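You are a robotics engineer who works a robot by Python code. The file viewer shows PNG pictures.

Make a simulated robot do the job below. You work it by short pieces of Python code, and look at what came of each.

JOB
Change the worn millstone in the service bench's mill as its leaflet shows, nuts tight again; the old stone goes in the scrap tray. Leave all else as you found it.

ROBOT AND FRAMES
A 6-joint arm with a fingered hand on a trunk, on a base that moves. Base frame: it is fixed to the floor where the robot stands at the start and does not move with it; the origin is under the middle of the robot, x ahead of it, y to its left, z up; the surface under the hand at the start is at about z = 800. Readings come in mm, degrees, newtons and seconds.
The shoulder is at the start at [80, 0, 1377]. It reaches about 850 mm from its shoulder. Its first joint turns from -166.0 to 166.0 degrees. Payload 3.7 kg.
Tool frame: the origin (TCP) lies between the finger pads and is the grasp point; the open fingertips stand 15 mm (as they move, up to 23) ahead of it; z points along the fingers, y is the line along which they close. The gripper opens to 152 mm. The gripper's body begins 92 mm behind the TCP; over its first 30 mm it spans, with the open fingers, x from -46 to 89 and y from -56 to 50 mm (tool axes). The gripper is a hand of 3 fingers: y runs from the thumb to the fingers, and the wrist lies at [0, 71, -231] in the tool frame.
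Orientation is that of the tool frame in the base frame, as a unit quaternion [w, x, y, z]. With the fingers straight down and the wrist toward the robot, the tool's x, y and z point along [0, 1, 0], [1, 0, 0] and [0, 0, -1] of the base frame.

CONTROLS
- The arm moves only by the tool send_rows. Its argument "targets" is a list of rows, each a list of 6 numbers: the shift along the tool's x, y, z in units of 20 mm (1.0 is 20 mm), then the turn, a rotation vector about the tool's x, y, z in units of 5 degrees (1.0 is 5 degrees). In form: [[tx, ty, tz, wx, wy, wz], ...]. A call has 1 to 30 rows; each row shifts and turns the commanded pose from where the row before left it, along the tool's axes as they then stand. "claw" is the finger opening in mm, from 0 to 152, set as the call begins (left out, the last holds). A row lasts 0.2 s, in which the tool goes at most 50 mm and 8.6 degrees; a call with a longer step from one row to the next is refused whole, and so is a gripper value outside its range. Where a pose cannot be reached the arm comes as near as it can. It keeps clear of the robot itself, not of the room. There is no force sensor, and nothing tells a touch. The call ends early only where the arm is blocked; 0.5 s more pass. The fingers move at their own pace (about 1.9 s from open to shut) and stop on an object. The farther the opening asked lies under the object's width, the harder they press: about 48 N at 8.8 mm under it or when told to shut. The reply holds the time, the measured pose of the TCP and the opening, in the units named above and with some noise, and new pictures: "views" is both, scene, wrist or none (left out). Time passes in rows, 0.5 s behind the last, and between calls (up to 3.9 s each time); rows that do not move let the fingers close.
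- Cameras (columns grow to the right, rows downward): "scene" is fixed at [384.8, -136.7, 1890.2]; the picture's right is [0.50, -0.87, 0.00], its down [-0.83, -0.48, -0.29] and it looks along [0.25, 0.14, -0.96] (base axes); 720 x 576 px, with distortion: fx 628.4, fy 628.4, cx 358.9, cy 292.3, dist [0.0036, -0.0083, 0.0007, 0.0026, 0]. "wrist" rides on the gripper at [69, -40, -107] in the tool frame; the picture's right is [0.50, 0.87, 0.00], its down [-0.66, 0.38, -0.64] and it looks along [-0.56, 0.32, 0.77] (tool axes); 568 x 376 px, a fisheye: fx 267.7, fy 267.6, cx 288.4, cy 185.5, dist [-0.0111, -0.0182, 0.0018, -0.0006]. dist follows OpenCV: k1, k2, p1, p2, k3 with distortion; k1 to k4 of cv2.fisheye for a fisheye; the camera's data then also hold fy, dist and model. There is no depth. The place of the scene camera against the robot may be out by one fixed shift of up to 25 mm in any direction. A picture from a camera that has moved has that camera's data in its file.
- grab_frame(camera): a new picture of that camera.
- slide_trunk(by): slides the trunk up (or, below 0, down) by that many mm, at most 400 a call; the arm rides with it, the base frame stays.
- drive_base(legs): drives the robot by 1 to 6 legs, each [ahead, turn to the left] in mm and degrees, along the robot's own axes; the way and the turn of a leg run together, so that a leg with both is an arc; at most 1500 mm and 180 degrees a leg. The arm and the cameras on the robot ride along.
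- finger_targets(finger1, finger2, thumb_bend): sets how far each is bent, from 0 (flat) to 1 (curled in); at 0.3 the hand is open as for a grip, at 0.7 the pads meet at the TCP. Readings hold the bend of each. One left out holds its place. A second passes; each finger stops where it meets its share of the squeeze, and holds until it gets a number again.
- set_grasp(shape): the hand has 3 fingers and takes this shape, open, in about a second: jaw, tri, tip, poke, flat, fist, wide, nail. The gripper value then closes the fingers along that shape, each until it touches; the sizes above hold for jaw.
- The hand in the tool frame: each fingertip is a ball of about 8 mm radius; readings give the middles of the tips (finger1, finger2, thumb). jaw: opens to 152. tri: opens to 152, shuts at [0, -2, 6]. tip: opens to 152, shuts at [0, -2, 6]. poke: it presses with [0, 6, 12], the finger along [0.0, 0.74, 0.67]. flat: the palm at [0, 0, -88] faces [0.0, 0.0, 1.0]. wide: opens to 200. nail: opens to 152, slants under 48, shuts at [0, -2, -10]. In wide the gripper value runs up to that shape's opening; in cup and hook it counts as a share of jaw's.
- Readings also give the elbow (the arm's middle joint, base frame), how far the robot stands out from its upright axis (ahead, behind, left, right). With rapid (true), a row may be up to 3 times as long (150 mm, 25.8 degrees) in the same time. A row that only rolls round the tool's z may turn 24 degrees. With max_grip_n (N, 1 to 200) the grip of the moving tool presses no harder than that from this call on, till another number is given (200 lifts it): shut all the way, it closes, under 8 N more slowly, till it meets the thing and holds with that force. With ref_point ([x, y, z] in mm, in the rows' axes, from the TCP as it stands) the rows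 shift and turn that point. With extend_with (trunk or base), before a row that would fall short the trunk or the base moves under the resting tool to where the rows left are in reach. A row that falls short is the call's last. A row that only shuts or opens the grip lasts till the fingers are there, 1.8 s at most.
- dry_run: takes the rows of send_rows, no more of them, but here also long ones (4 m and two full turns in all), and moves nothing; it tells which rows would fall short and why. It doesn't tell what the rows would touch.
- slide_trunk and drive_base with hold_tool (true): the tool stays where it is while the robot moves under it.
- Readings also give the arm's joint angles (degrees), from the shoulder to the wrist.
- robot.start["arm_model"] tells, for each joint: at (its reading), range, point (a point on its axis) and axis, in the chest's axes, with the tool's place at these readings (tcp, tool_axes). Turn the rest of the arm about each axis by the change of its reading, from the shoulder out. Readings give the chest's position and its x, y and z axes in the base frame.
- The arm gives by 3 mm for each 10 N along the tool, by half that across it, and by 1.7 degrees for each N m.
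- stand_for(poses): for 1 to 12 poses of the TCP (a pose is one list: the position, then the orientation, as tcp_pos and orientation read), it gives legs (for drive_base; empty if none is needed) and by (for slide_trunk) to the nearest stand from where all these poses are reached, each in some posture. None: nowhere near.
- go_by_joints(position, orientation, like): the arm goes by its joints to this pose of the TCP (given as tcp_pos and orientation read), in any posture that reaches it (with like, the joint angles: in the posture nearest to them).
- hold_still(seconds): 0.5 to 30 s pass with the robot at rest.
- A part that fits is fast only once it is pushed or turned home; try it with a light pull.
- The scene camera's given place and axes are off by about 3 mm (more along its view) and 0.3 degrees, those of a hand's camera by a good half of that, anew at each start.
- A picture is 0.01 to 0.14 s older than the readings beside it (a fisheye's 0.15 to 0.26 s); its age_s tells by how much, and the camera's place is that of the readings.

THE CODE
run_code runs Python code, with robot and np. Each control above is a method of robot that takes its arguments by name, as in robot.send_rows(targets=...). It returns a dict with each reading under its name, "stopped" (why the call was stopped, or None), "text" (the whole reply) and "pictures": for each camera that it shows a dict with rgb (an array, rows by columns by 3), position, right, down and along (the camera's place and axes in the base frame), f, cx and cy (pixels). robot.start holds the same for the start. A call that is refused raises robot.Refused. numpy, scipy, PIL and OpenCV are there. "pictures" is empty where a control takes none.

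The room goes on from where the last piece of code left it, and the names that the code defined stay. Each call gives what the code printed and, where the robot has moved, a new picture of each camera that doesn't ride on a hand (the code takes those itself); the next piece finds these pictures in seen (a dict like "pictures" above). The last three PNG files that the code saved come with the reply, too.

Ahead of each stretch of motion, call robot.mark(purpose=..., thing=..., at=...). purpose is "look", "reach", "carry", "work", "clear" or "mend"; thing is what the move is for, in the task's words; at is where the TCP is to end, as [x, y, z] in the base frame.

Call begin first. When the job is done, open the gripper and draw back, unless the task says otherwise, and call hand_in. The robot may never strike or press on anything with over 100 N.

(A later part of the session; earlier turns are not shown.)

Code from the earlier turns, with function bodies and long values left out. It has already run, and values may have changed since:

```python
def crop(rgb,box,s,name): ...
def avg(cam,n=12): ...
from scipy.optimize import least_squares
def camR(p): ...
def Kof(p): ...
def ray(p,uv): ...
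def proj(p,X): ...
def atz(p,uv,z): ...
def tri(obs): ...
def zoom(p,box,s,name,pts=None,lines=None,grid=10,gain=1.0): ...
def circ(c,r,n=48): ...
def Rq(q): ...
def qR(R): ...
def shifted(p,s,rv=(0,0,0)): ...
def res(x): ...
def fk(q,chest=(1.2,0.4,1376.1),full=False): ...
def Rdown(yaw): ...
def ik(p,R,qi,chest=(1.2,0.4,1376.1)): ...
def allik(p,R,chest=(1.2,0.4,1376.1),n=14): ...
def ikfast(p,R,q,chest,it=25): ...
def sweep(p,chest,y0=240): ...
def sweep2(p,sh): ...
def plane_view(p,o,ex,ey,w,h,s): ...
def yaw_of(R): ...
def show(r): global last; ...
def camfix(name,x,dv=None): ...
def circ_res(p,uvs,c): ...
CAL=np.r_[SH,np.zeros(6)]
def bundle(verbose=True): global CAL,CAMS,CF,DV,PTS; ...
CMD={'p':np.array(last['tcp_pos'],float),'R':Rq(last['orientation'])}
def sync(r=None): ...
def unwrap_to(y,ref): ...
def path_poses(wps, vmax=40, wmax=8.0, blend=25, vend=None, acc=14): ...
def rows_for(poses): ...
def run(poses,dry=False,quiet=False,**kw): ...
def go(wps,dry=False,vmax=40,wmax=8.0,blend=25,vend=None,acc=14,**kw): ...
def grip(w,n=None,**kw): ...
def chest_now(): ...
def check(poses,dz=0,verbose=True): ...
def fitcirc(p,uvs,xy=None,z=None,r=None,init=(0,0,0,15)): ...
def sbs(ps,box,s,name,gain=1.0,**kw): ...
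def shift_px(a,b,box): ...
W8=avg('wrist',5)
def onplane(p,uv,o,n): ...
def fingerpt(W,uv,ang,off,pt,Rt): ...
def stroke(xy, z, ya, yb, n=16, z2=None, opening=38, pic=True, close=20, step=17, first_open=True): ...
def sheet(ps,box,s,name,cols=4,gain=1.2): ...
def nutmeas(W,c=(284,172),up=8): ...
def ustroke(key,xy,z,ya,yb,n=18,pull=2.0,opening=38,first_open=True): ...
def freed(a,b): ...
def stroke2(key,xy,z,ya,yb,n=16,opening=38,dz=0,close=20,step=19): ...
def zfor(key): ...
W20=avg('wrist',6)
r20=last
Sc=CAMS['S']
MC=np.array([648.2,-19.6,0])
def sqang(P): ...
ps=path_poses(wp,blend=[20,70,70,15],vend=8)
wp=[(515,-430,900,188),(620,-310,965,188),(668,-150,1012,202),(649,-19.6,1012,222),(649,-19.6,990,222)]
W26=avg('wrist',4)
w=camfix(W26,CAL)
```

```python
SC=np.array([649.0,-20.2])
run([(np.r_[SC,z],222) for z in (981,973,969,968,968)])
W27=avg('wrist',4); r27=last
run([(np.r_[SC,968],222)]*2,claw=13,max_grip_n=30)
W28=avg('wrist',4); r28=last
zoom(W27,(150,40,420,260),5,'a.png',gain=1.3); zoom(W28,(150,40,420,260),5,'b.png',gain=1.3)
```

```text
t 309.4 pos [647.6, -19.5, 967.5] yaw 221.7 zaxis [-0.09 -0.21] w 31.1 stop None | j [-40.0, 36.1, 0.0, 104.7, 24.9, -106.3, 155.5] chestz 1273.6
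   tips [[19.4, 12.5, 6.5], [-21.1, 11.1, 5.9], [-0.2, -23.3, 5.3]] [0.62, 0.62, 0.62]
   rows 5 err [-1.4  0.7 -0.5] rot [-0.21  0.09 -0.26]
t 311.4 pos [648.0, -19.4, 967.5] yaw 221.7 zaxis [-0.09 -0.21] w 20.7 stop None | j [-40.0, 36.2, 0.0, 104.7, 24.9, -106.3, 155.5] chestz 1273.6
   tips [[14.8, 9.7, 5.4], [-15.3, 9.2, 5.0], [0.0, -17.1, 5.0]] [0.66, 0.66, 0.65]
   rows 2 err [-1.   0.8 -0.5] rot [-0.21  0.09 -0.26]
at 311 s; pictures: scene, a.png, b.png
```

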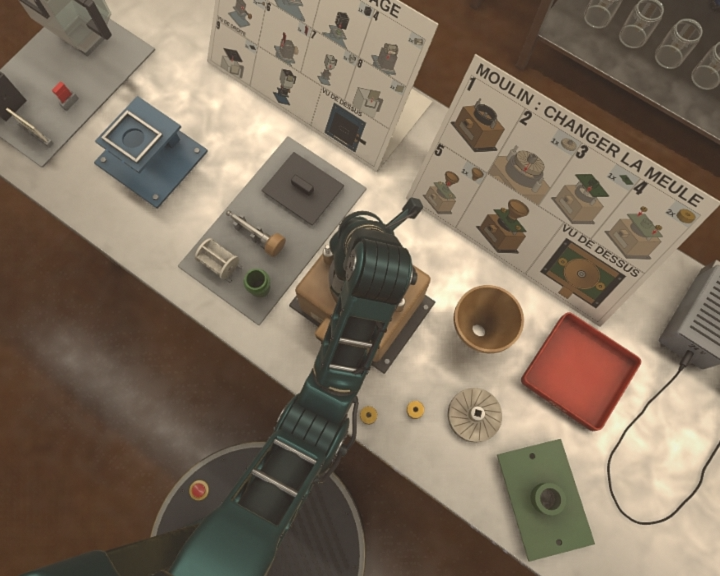

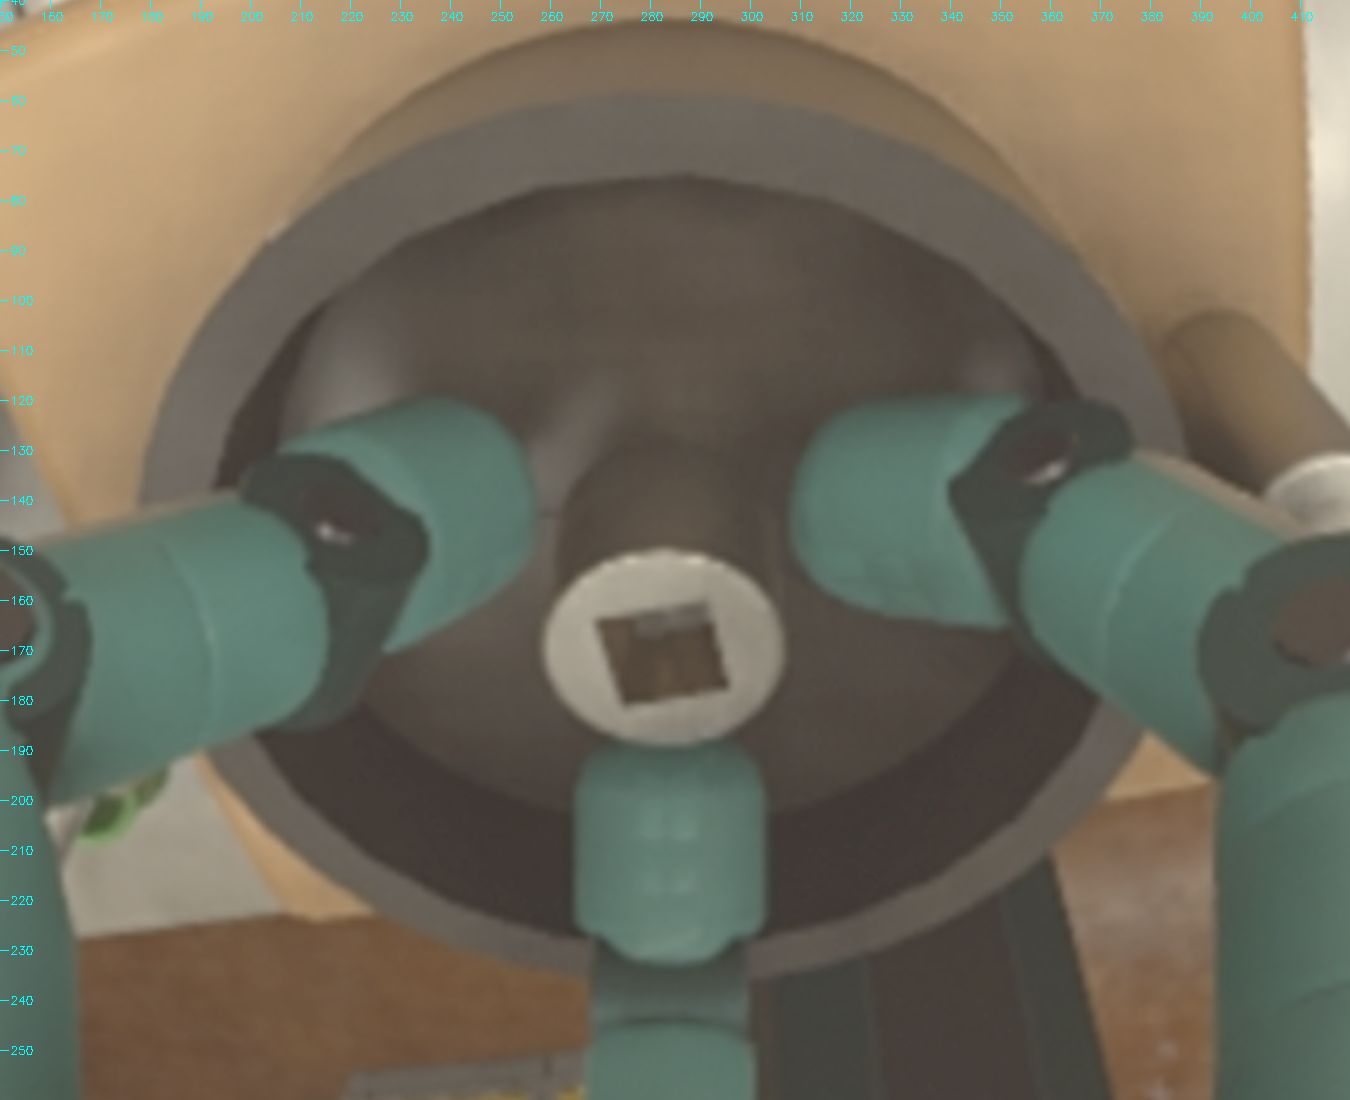

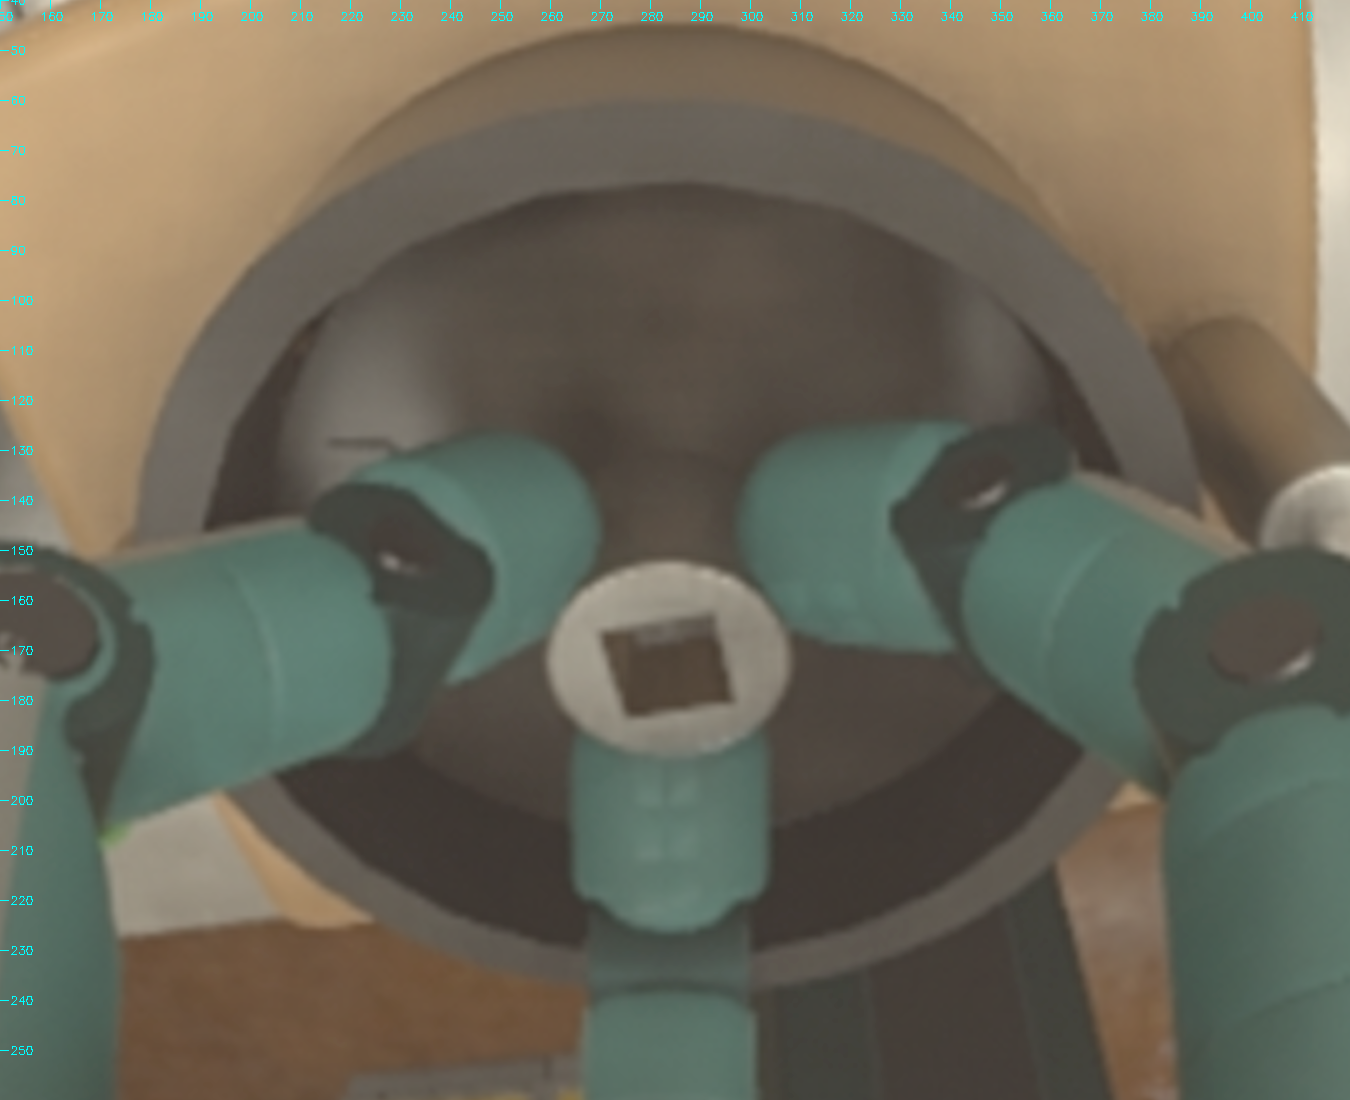

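```python
robot.mark(purpose='carry',thing='worn millstone',at=[712,-394,838])
run([(np.r_[SC,z],222) for z in (971,976,983,992,1001,1009,1014)])
W29=avg('wrist',4); r29=last
zoom(W29,(120,0,450,260),4.2,'a.png',gain=1.3)
print('tray',atz(CAMS['S'],[(568,311),(642,361),(598,432),(520,380)],830))
wp=[(716,-45,1014,215),(722,-200,985,195),(714,-394,930,178),(714,-394,848,178)]
ps=path_poses(wp,blend=[35,60,50],vend=8,vmax=34)
o=check(ps); run(ps,dry=True)
```

```text
t 313.2 pos [648.8, -19.9, 1014.5] yaw 221.7 zaxis [-0.09 -0.21] w 20.2 stop None | j [-39.9, 41.9, 0.0, 106.1, 26.1, -112.7, 158.6] chestz 1273.6
   tips [[15.9, 8.2, 6.8], [-14.4, 7.9, 5.2], [0.0, -17.1, 5.0]] [0.66, 0.66, 0.65]
   rows 7 err [-0.2  0.3  0.5] rot [-0.21  0.09 -0.26]
tray [[ 808.37 -342.33  830.  ]
 [ 790.44 -488.44  830.  ]
 [ 643.66 -471.02  830.  ]
 [ 657.45 -321.85  830.  ]]
[ 662.  -25. 1014.] 221 [  -2.   43.  103.   25. -111.  158.] 0.0
[ 687.  -34. 1014.] 218 [  -1.   46.   96.   24. -107.  157.] 0.0
[ 711.  -55. 1012.] 214 [   1.   48.   90.   22. -102.  157.] 0.0
[ 718.  -86. 1006.] 210 [   4.   48.   88.   21. -101.  157.] 0.0
[ 719. -118. 1000.] 206 [  8.  48.  87.  21. -99. 157.] 0.0
[ 720. -150.  994.] 201 [ 11.  48.  86.  20. -98. 157.] 0.0
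[ 721. -182.  988.] 198 [ 14.  48.  84.  20. -96. 157.] 0.0
[ 721. -214.  980.] 194 [ 17.  48.  82.  19. -94. 157.] 0.0
[ 720. -246.  972.] 191 [ 20.  48.  79.  19. -91. 156.] 0.0
[ 719. -277.  963.] 188 [ 23.  49.  75.  20. -89. 155.] 0.0
[ 718. -308.  954.] 186 [ 26.  50.  71.  20. -85. 153.] 0.0
[ 716. -340.  945.] 183 [ 29.  51.  65.  20. -82. 152.] 0.0
[ 715. -370.  933.] 180 [ 31.  53.  59.  20. -77. 150.] 0.0
[ 714. -391.  909.] 178 [ 33.  54.  51.  21. -71. 148.] 0.0
[ 714. -394.  877.] 178 [ 33.  54.  45.  22. -65. 146.] 0.0
[ 714. -394.  856.] 178 [ 33.  54.  40.  22. -60. 144.] 0.0
[ 714. -394.  848.] 178 [ 33.  54.  38.  23. -59. 143.] 0.0
17 every row is in reach
fingertips at the last pose, as now bent (base frame): [[704.0, -408.0, 843.0], [705.0, -379.0, 844.0], [730.0, -394.0, 844.0]]
at 313 s; pictures: scene, a.png
```

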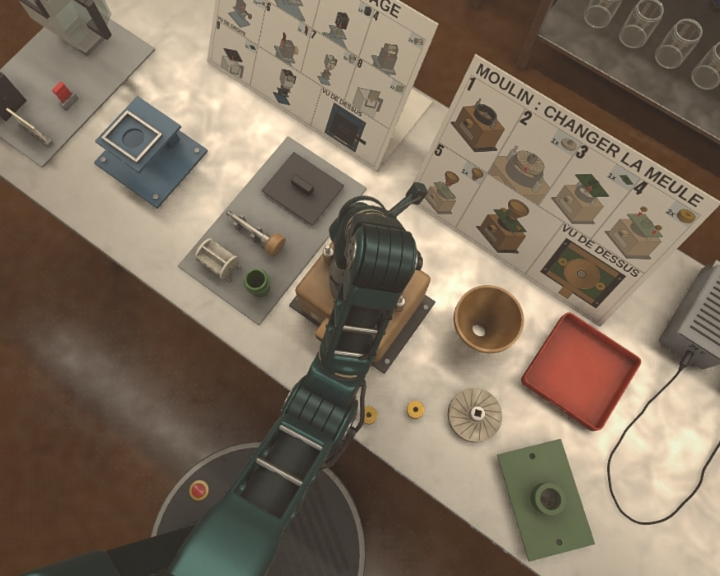

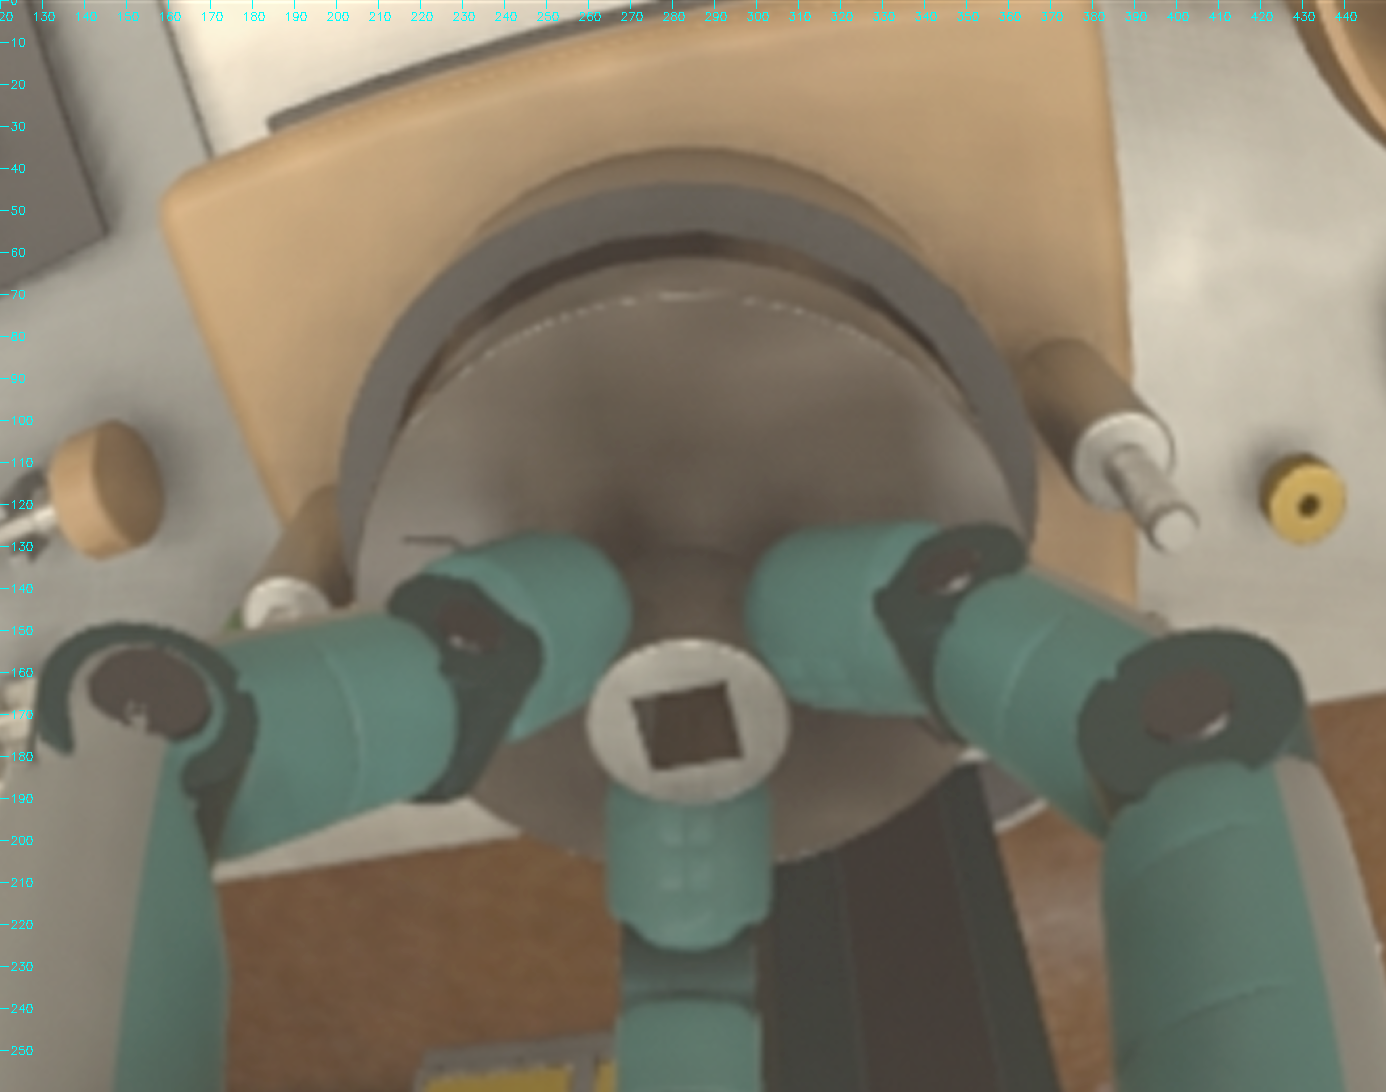

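```python
robot.mark(purpose='carry',thing='worn millstone',at=[717,-398,838])
wp=[(716,-45,1014,215),(722,-200,990,195),(717,-398,935,178),(717,-398,846,178)]
go(wp,blend=[35,60,50],vend=6,vmax=34)
W30=avg('wrist',4); r30=last
zoom(W30,(0,0,568,376),2.4,'a.png',grid=20)
S4=avg('scene',10); zoom(S4,(320,235,410,320),13,'b.png',grid=10,gain=1.4)
```

```text
t 317.1 pos [715.2, -398.3, 846.3] yaw 177.7 zaxis [0. 0.] w 20.2 stop None | j [-4.1, 55.9, 0.0, 34.3, 23.3, -56.8, 141.9] chestz 1273.6
   tips [[15.9, 8.2, 6.8], [-14.4, 7.9, 5.2], [0.0, -17.1, 5.0]] [0.66, 0.66, 0.65]
   rows 17 err [-1.8 -0.3  0.3] rot [ 0.    0.   -0.27]
at 317 s; pictures: scene, a.png, b.png
```

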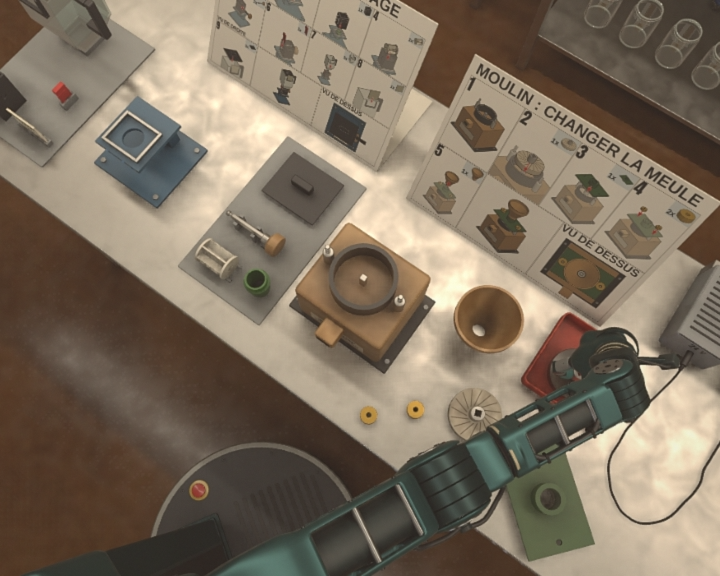

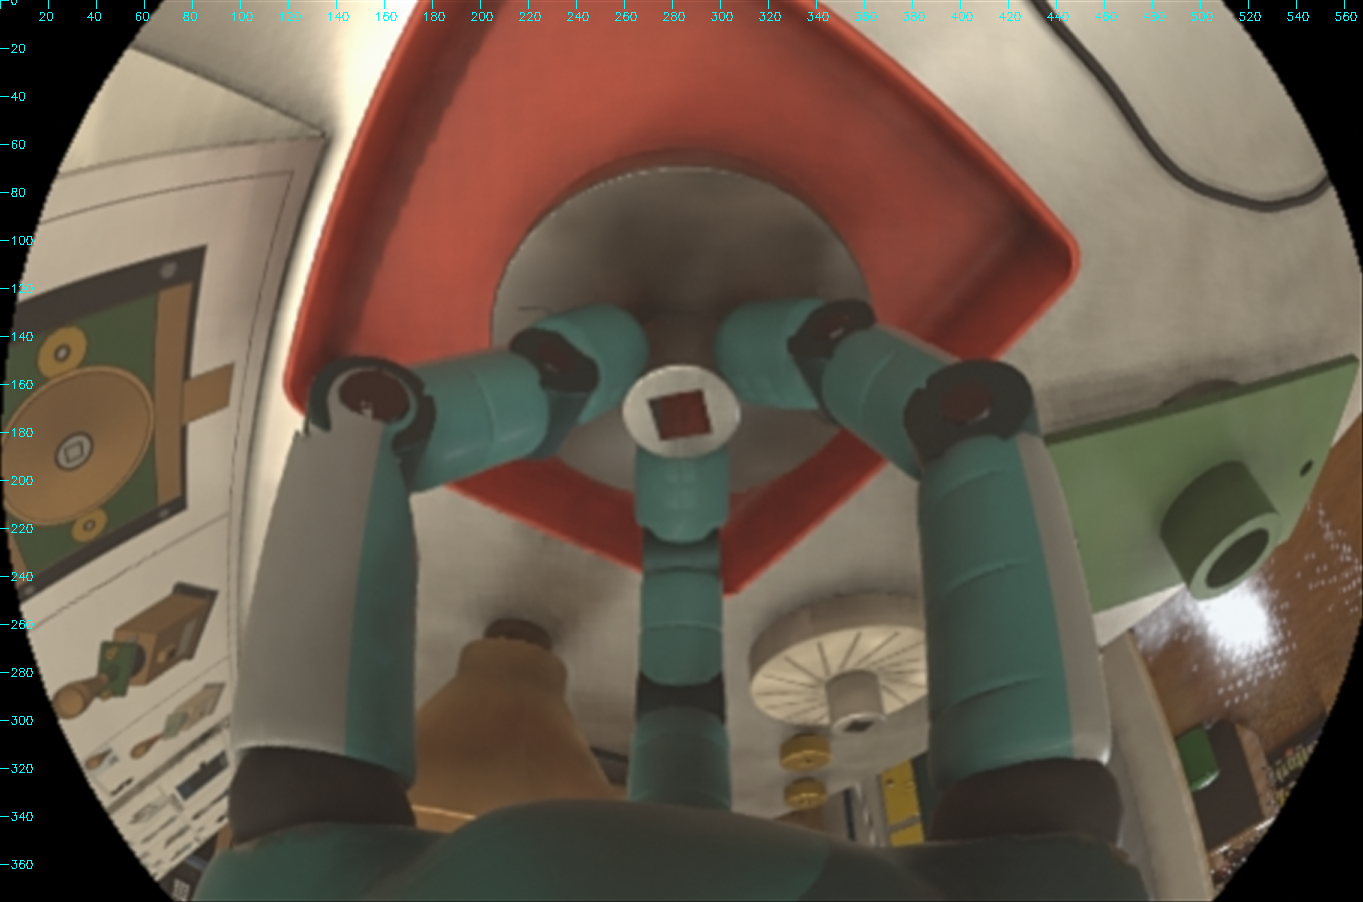

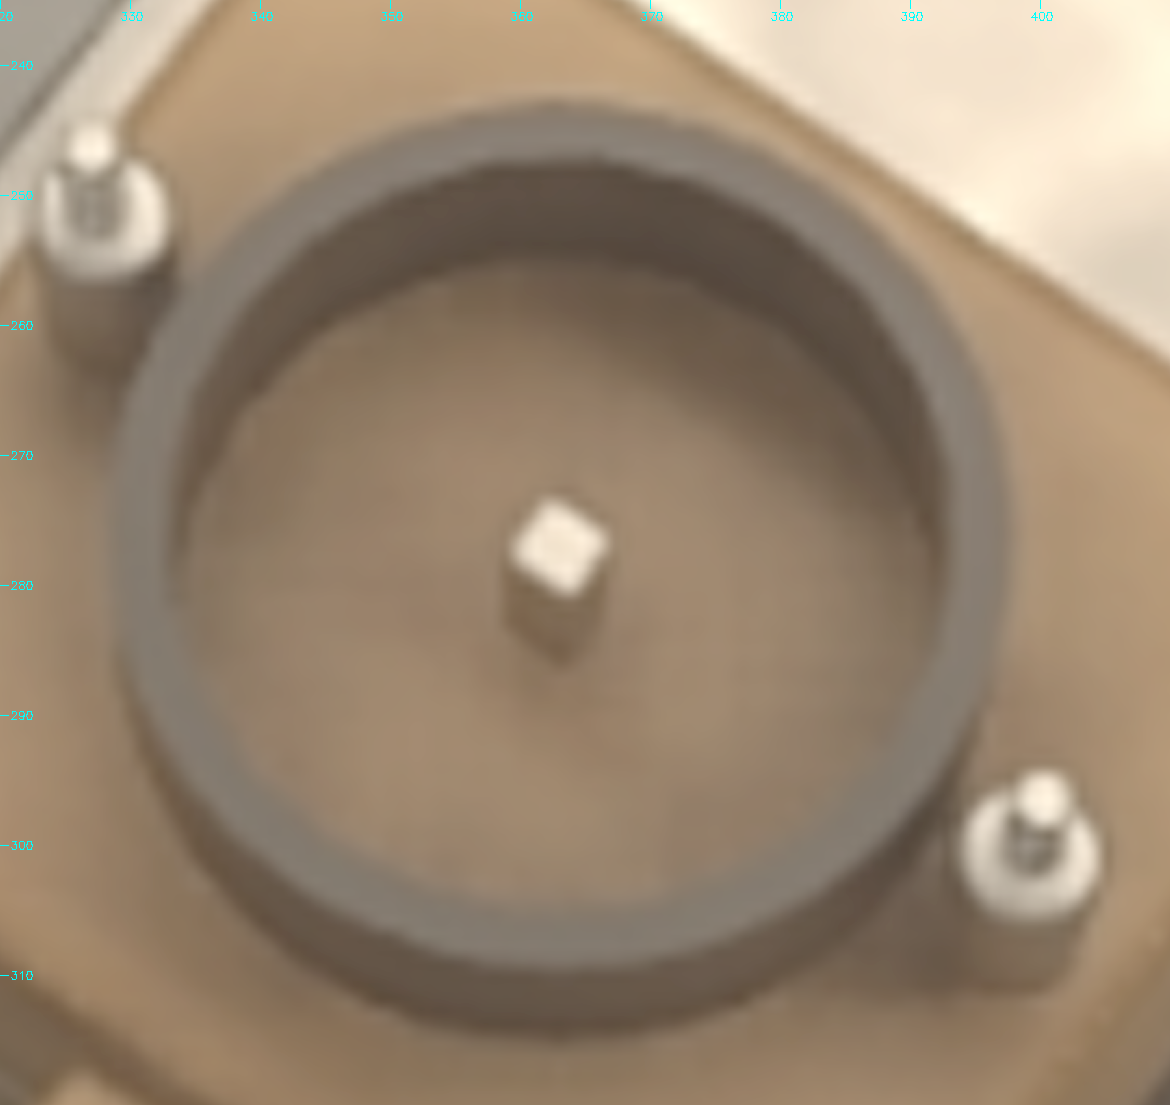

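```python
go([(717,-398,837.5,178)],vmax=4,acc=4,vend=2)
print(sqang(atz(CAMS['S'],[(362.4,272.8),(367.0,276.8),(363.6,281.2),(358.9,277.6)],960)))
w=camfix(W28,CAL); print(sqang(atz(w,[(269.8,166.2),(292.5,162.4),(296.8,180.2),(275,183.6)],968)), yaw_of(Rq(r28['orientation'])))
```

```text
t 318.2 pos [716.0, -397.4, 841.7] yaw 177.7 zaxis [ 0.16 -0.17] w 20.4 stop None | j [-4.1, 56.3, 0.0, 32.2, 23.9, -55.0, 141.0] chestz 1273.7
   tips [[14.2, 8.0, 4.6], [-14.4, 7.9, 5.2], [0.0, -17.1, 5.0]] [0.66, 0.66, 0.65]
   rows 3 err [-1.   0.6  4.2] rot [-0.16 -0.16 -0.27]
(np.float64(-8.376920899814516), array([9.7 , 8.95, 9.38, 9.59]), array([647.63, -19.74, 960.  ]))
(np.float64(-6.655368342105448), array([11.28, 11.27, 11.37, 11.24]), array([647.33, -19.45, 968.  ])) 221.73757871240105
at 318 s; pictures: scene
```

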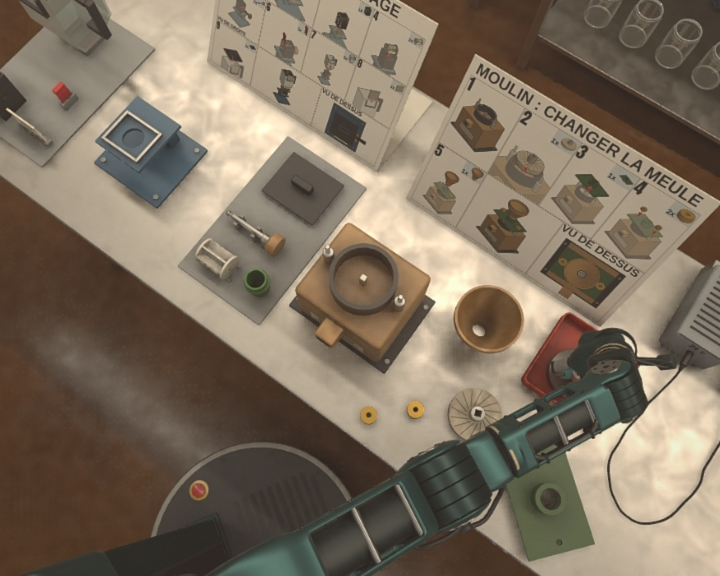

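```python
robot.mark(purpose='clear',thing='worn millstone',at=[715,-396,890])
P=np.array([717,-398,842.])
run([(P,178),(P+[0,0,1],178),(P+[0,0,10],178),(P+[-1,1,30],178)],claw=36)
robot.mark(purpose='reach',thing='new millstone',at=[571.5,-284,836])
wp=[(705,-390,895,180),(578,-290,880,226),(572.5,-284,858,234.5)]
ps=path_poses(wp,blend=[20,20],vend=6); ps.append(ps[-1])
o=check(ps); run(ps,dry=True)
```

```text
t 319.7 pos [714.9, -395.5, 873.4] yaw 177.7 zaxis [0. 0.] w 37.2 stop None | j [-4.1, 54.4, 0.0, 43.6, 21.6, -63.8, 145.3] chestz 1273.6
   tips [[23.5, 12.3, 6.4], [-23.1, 12.9, 6.1], [0.2, -26.8, 5.3]] [0.61, 0.61, 0.6]
   rows 4 err [-1.1  1.5  1.4] rot [ 0.    0.   -0.27]
[ 710. -393.  884.] 179 [ 33.  53.  48.  22. -67. 145.] 0.0
[ 694. -382.  894.] 184 [ 34.  49.  58.  24. -75. 143.] 0.0
[ 673. -365.  891.] 192 [ 34.  45.  67.  28. -83. 138.] 0.0
[ 651. -348.  889.] 199 [ 35.  41.  75.  31. -89. 133.] 0.0
[ 630. -331.  886.] 207 [ 35.  37.  81.  35. -96. 128.] 0.0
[ 608. -314.  884.] 215 [  36.   34.   87.   38. -102.  124.] 0.0
[ 587. -297.  881.] 223 [  36.   31.   92.   41. -108.  120.] 0.0
[ 576. -288.  871.] 229 [  36.   29.   92.   43. -111.  115.] 0.0
[ 573. -285.  861.] 233 [  36.   29.   91.   44. -112.  111.] 0.0
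[ 572. -284.  858.] 234 [  36.   29.   90.   44. -112.  110.] 0.0
[ 572. -284.  858.] 234 [  36.   29.   90.   44. -112.  110.] 0.0
11 every row is in reach
fingertips at the last pose, as now bent (base frame): [[583.0, -307.0, 853.0], [545.0, -281.0, 853.0], [587.0, -262.0, 853.0]]
at 320 s; pictures: scene
```

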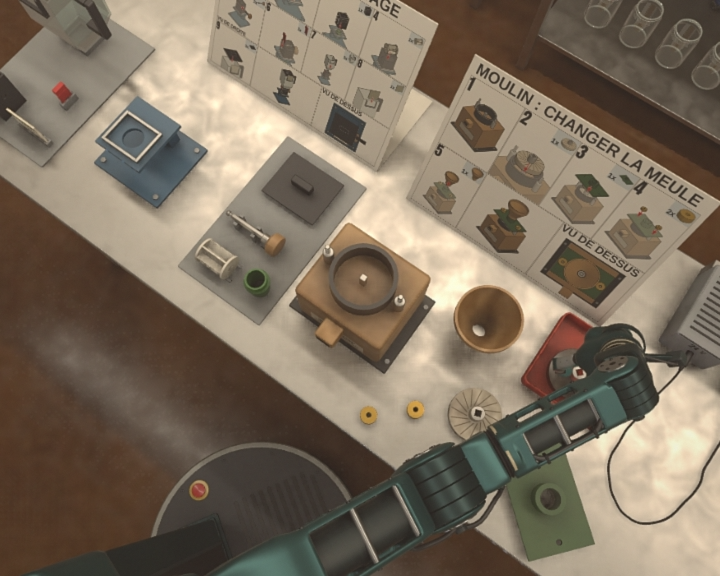

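```python
run(ps)
W31=avg('wrist',4); r31=last
w=camfix(W31,CAL)
zoom(w,(170,40,400,240),5.5,'a.png',gain=1.1,lines=[circ((571.4,-284.3,836),12),circ((571.4,-284.3,814),45)])
```

```text
t 322.0 pos [571.8, -283.2, 859.8] yaw 234.6 zaxis [0.25 0.04] w 37.6 stop None | j [-1.7, 28.7, 0.0, 91.1, 44.3, -112.4, 110.0] chestz 1273.6
   tips [[23.5, 12.3, 6.4], [-23.1, 12.9, 6.1], [0.2, -26.8, 5.3]] [0.61, 0.61, 0.6]
   rows 11 err [-0.7  0.8  1.8] rot [ 0.04 -0.25  0.12]
at 322 s; pictures: scene, a.png
```

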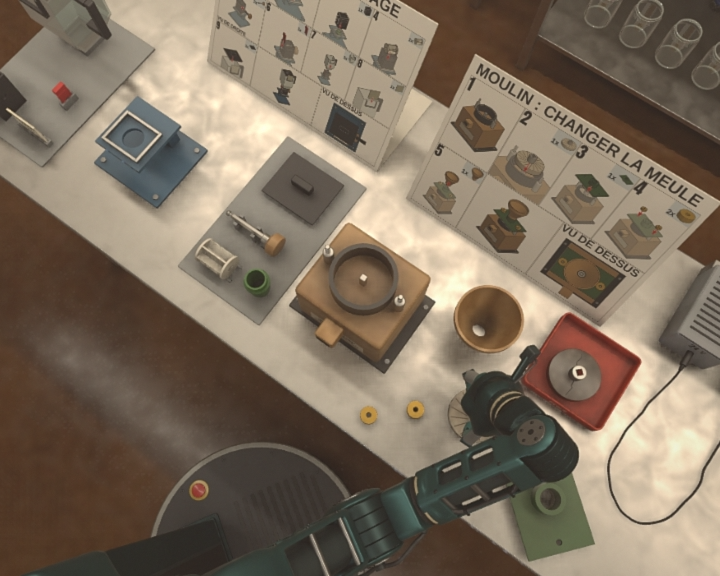

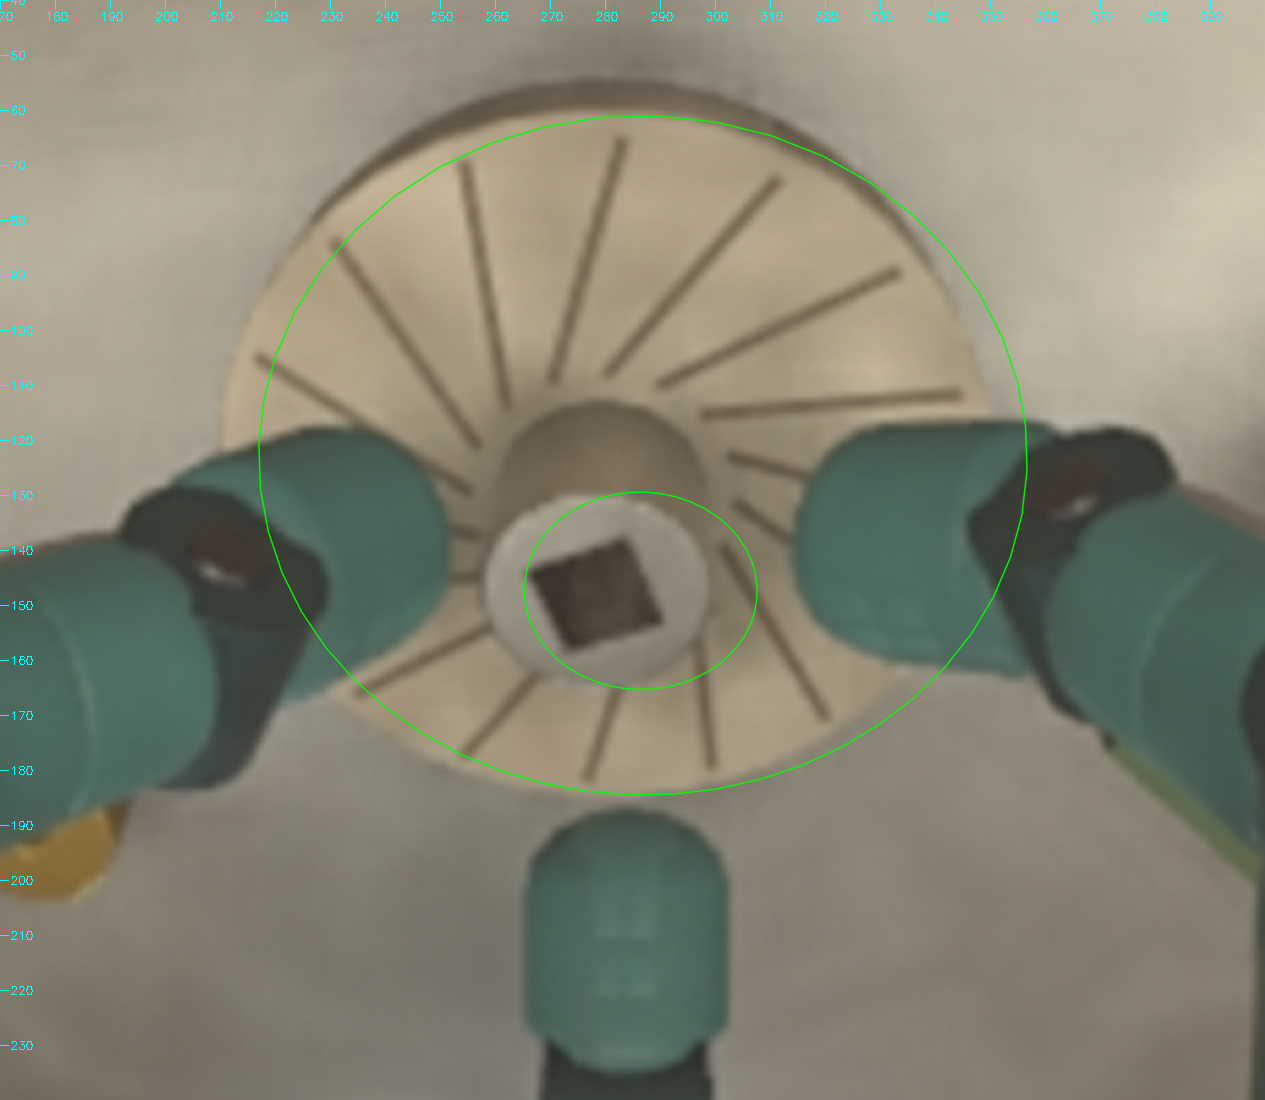

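```python
q=sqang(atz(w,[(266,143.7),(283.7,137.5),(290.5,153.3),(273.2,159)],836)); print(q)
print(fitcirc(w,[(257.8,147),(299,147),(278,129.8),(278,165.3)],r=12.0,init=(571,-284,836,12)))
NS=np.array([573.0,-281.3])
run([(np.r_[NS,z],234.5) for z in (851,843,837,835,835)])
W32=avg('wrist',4); r32=last
w=camfix(W32,CAL)
zoom(w,(170,40,400,240),5.5,'a.png',gain=1.1)
```

```text
(np.float64(15.439450028611397), array([10.74, 11.11, 10.81, 11.08]), array([ 571.51, -279.72,  836.  ]))
(array([ 570.2 , -279.51,  833.6 ,   12.  ]), array([ 0.14,  0.14, -0.17, -0.17]))
t 323.1 pos [572.1, -281.3, 836.0] yaw 234.5 zaxis [0.14 0.07] w 37.6 stop None | j [-2.0, 27.2, 0.0, 88.4, 43.1, -109.2, 107.2] chestz 1273.6
   tips [[23.5, 12.3, 6.4], [-23.1, 12.9, 6.1], [0.2, -26.8, 5.3]] [0.61, 0.61, 0.6]
   rows 5 err [-0.9  0.   1. ] rot [ 0.07 -0.14 -0.03]
at 323 s; pictures: scene, a.png
```

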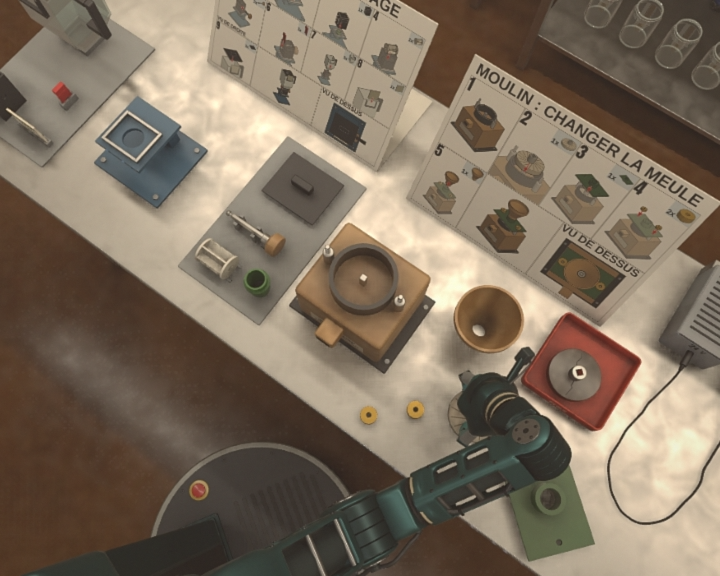

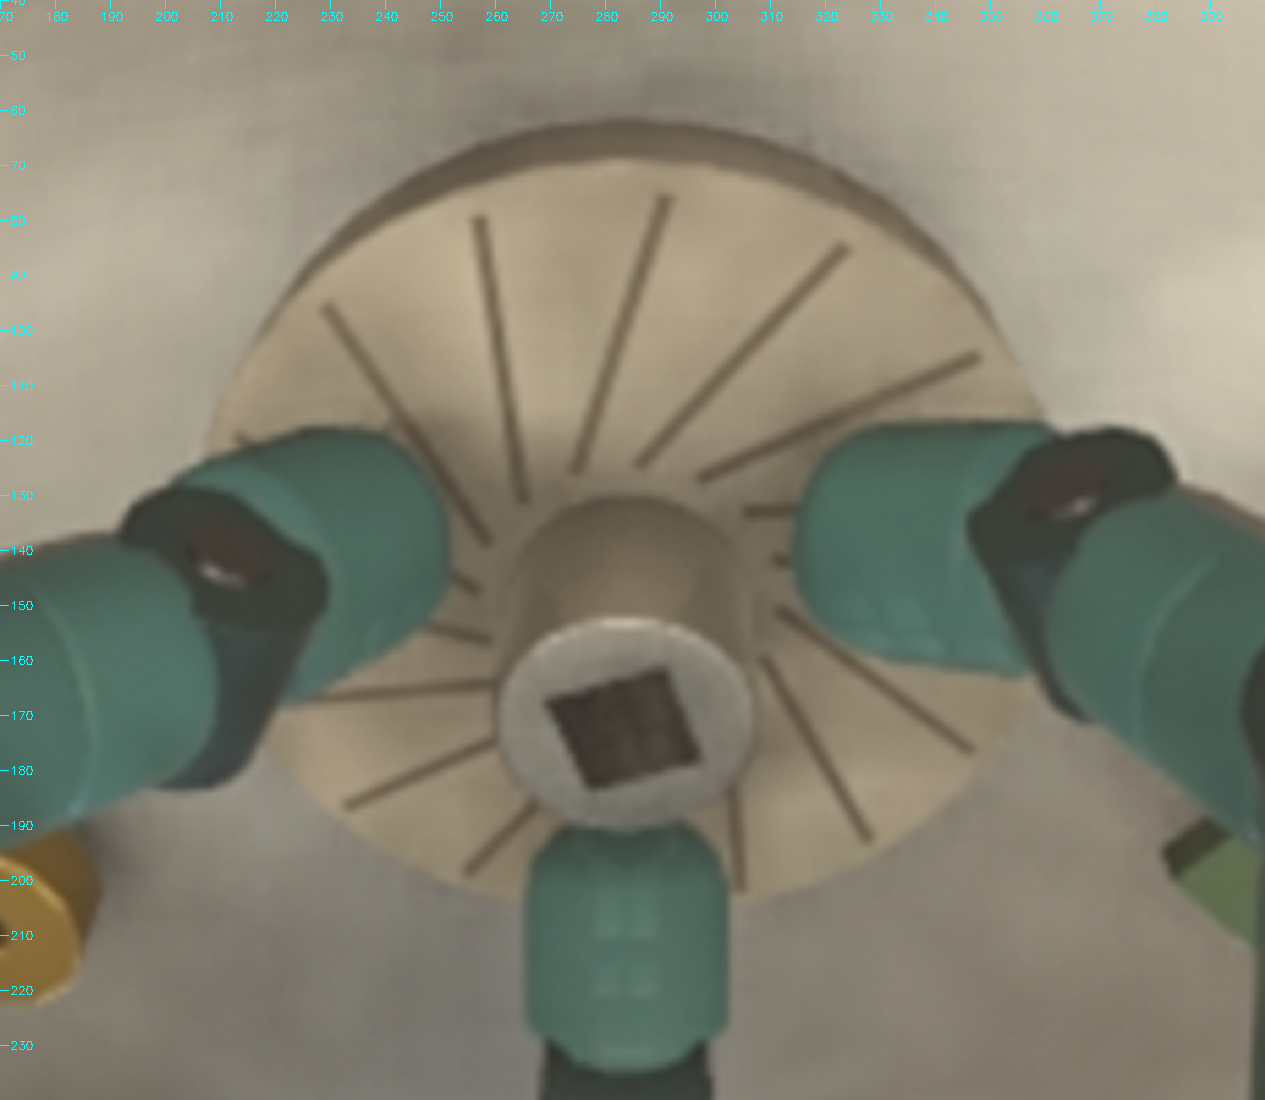

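```python
run([(np.r_[NS,835],234.5)]*2,claw=13,max_grip_n=32)
W33=avg('wrist',4); r33=last
robot.mark(purpose='carry',thing='new millstone',at=[648.5,-19.8,968])
r=robot.slide_trunk(by=199); show(r); CMD['p']=CMD['p']+[0,0,199]
W34=avg('wrist',4); r34=last
sbs([W28,W33,W34],(250,140,320,200),6.5,'a.png',gain=1.2)
zoom(W34,(0,0,568,376),2.4,'b.png',grid=20)
```

```text
t 324.1 pos [571.9, -281.6, 834.8] yaw 234.5 zaxis [0.14 0.07] w 23.6 stop None | j [-1.9, 27.1, 0.0, 88.3, 43.1, -109.2, 107.1] chestz 1273.6
   tips [[14.2, 8.0, 5.2], [-15.5, 8.1, 5.4], [-0.5, -16.2, 4.0]] [0.66, 0.66, 0.64]
   rows 2 err [-1.1 -0.3 -0.2] rot [ 0.07 -0.14 -0.03]
t 327.0 pos [573.1, -281.4, 1034.9] yaw 234.5 zaxis [0.14 0.07] w 23.7 stop None | j [-2.0, 27.2, 0.0, 88.7, 43.1, -109.4, 107.4] chestz 1471.1
   tips [[14.2, 8.0, 5.2], [-15.5, 8.1, 5.4], [-0.5, -16.2, 4.0]] [0.66, 0.66, 0.64]
at 327 s; pictures: scene, a.png, b.png
```

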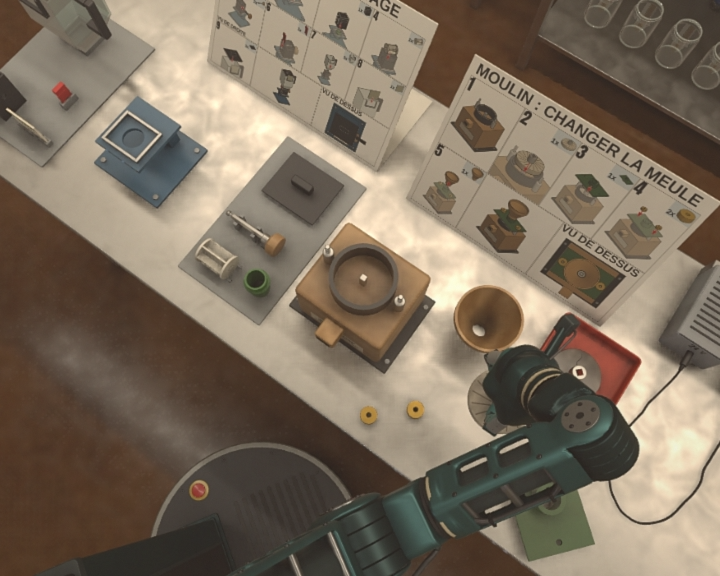

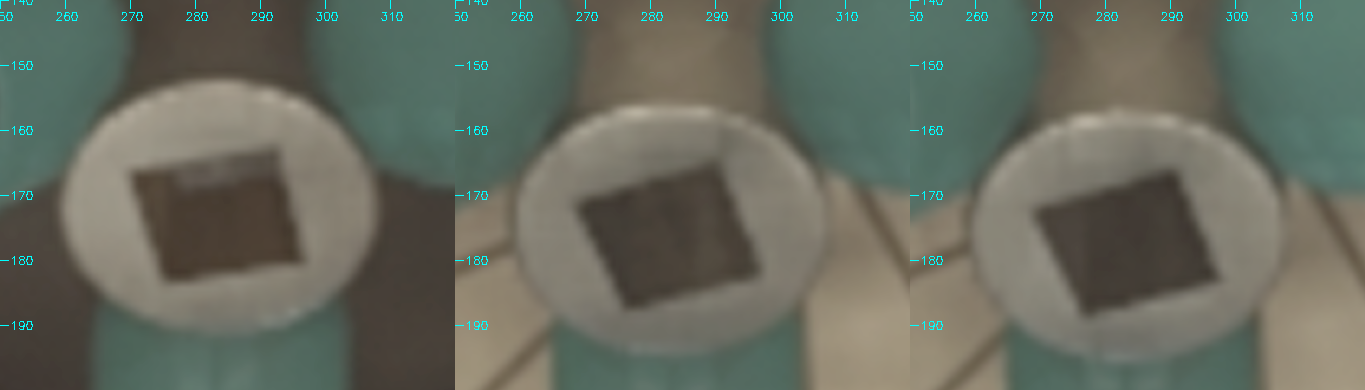

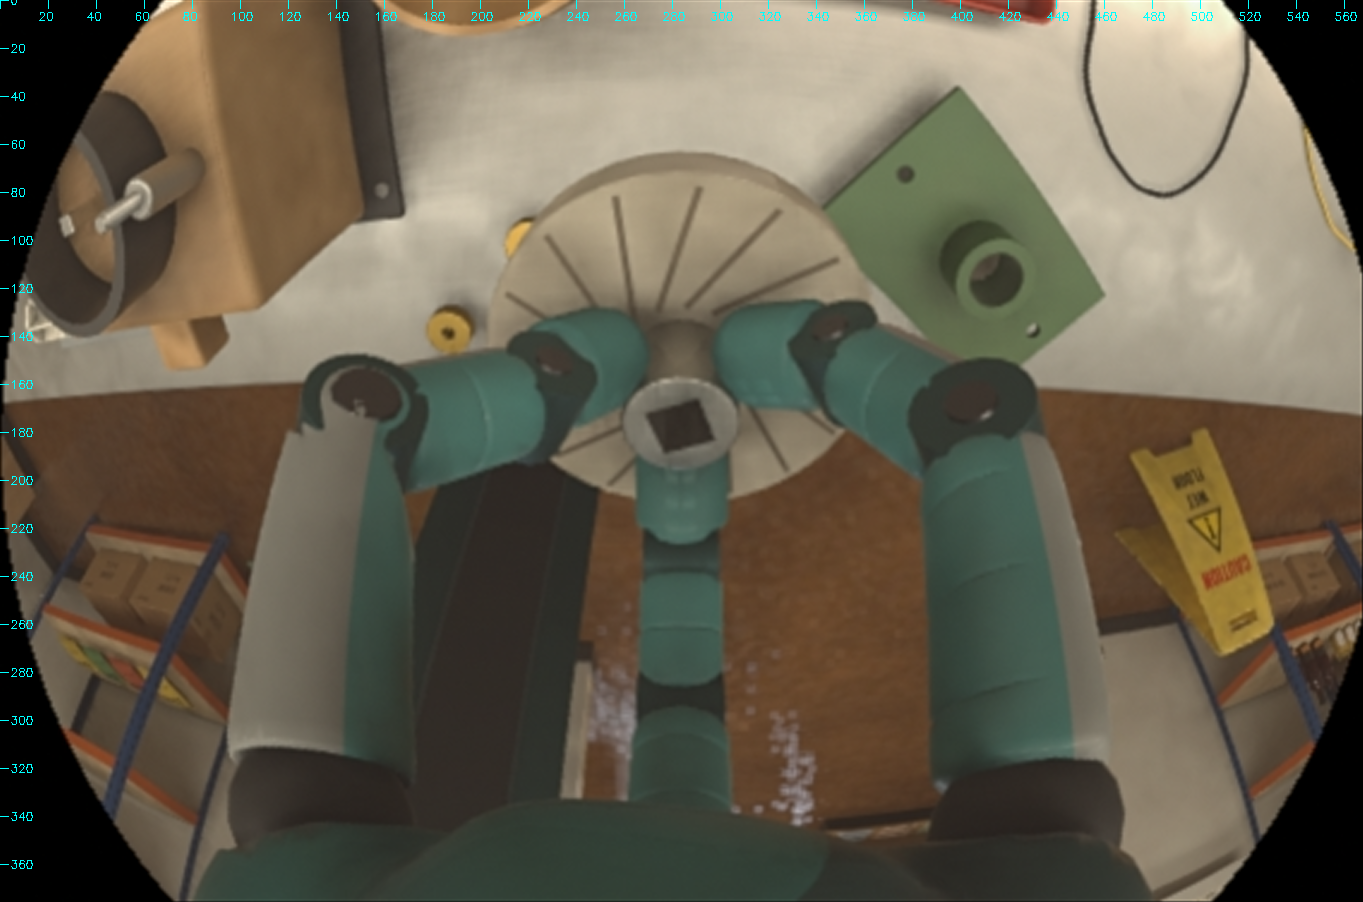

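```python
from scipy.ndimage import map_coordinates, gaussian_filter
def toolcam(W,r):
    # camera in a frame with the TCP at origin, z up, x/y = hand frame at yaw 0 (Rdown(0))
    w=camfix(W,CAL); R=Rdown(0)@Rq(r['orientation']).T; q=dict(w)
    q['position']=R@(w['position']-np.array(r['tcp_pos']))
    for k in ('right','down','along'): q[k]=R@w[k]
    return q
TC=[toolcam(W,r) for W,r in [(W28,r28),(W29,r29),(W34,r34),(W20,r20)]]
for t in TC: print(t['position'],t['along']*100)
def TCAM(W):
    q=dict(W)
    for k in ('position','right','down','along'): q[k]=np.mean([t[k] for t in TC],0)
    return q
def edges(p,X,T,half=3.0,sign=0,chan=None,sig=0.6):
    # X: 3d points on a curve, T: their tangents; returns subpixel edge points and strength
    img=p['rgb'].astype(float); g=img.mean(2) if chan is None else img@np.array(chan,float)
    g=gaussian_filter(g,sig); q=proj(p,X); t=proj(p,X+0.1*T)-q; t/=np.linalg.norm(t,axis=1)[:,None]; n=np.c_[t[:,1],-t[:,0]]
    s=np.arange(-half-0.5,half+0.51,0.1); out=[];st_=[]
    for a,b,tt in zip(q,n,t):
        pr=np.mean([map_coordinates(g,[a[1]+s*b[1]+o*tt[1],a[0]+s*b[0]+o*tt[0]],order=3,prefilter=False) for o in (-1,0,1)],0)
        d=np.gradient(pr,s)[5:-5]; ss=s[5:-5]; d=np.abs(d) if sign==0 else d*sign
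        k=np.argmax(d); out.append(a+ss[k]*b); st_.append(d[k] if 0<k<len(d)-1 else 0)
    return np.array(out),np.array(st_)
def arc(c,angs):
    a=np.radians(angs); return np.array(c[:3])+c[3]*np.c_[np.cos(a),np.sin(a),0*a],np.c_[-np.sin(a),np.cos(a),0*a]
def autocirc(p,c,angs,half=3,fix=(),thr=2,chan=None,sign=0,its=3):
    c=np.array(c,float)
    for it in range(its):
        X,T=arc(c,angs); E,s=edges(p,X,T,half if it==0 else min(half,2),sign,chan); E=E[s>thr]
        fr=[i for i in range(4) if i not in fix]
        def mk(x): d=c.copy(); d[fr]=x; return d
        so=least_squares(lambda x:circ_res(p,E,mk(x)),c[fr],loss='soft_l1',f_scale=0.3); c=mk(so.x)
    return c,round(float(np.median(np.abs(so.fun))),2),len(E)
def autosq(p,c,ang,side=11.2,half=2):
    x=np.array([c[0],c[1],ang,side]); z=c[2]
    def geom(x):
        X=[];T=[]
        for k in range(4):
            a=np.radians(x[2]+90*k); n=np.array([np.cos(a),np.sin(a),0]); t=np.array([-np.sin(a),np.cos(a),0])
            for u in np.linspace(-3.6,3.6,7): X.append(np.array([x[0],x[1],z])+n*x[3]/2+t*u); T.append(t)
        return np.array(X),np.array(T)
    for it in range(4):
        X,T=geom(x); E,s=edges(p,X,T,half); P=atz(p,E,z)
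        def f(y):
            X,T=geom(y); N=np.c_[T[:,1],-T[:,0],0*T[:,0]]; return (((P-X)*N).sum(1))[s>2]
        so=least_squares(f,x,loss='soft_l1',f_scale=0.15); x=so.x
    return x,round(float(np.median(np.abs(so.fun))),2)
camdir=120
for nm,W in [('old seated',W28),('old lifted',W29),('new',W34)]:
    t=TCAM(W)
    h,*e=autocirc(t,(0,0,0 if 'old' in nm else 3,12),np.arange(0,360,8),half=4,fix=(3,)); print(nm,'hub',h,e)
    a0=(-6.7-221.7)%90 if 'old' in nm else (15-234.5)%90
    print('  sq',autosq(t,h,a0))
    if nm!='old seated':
        print('  disc',autocirc(t,(0,0,-20,44.6),np.r_[np.arange(50,190,5),np.arange(258,278,4),np.arange(322,342,4)],half=3,fix=(3,)))
```

```text
[-37.71  70.75 106.42] [ 32.08 -55.58 -76.69]
[-38.11  71.65 106.22] [ 32.14 -55.76 -76.55]
[-37.14  69.02 105.31] [ 32.21 -55.66 -76.58]
[-38.68  71.21 104.96] [ 32.14 -55.69 -76.59]
old seated hub [ 0.37 -0.4  -0.14 12.  ] [0.11, 45]
  sq (array([ 0.44, -0.7 , 42.7 , 11.35]), 0.05)
old lifted hub [ 0.36 -0.24 -0.03 12.  ] [0.2, 45]
  sq (array([ 0.45, -0.55, 42.02, 11.35]), 0.05)
  disc (array([ -0.85,   1.89, -18.35,  44.6 ]), 0.35, 33)
new hub [ 1.18 -1.78  1.17 12.  ] [0.29, 45]
  sq (array([ 1.31, -2.21, 48.98, 11.47]), 0.05)
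  disc (array([ -1.08,   1.72, -16.02,  44.6 ]), 0.35, 37)
at 327 s; pictures: none, as the robot has not moved
```

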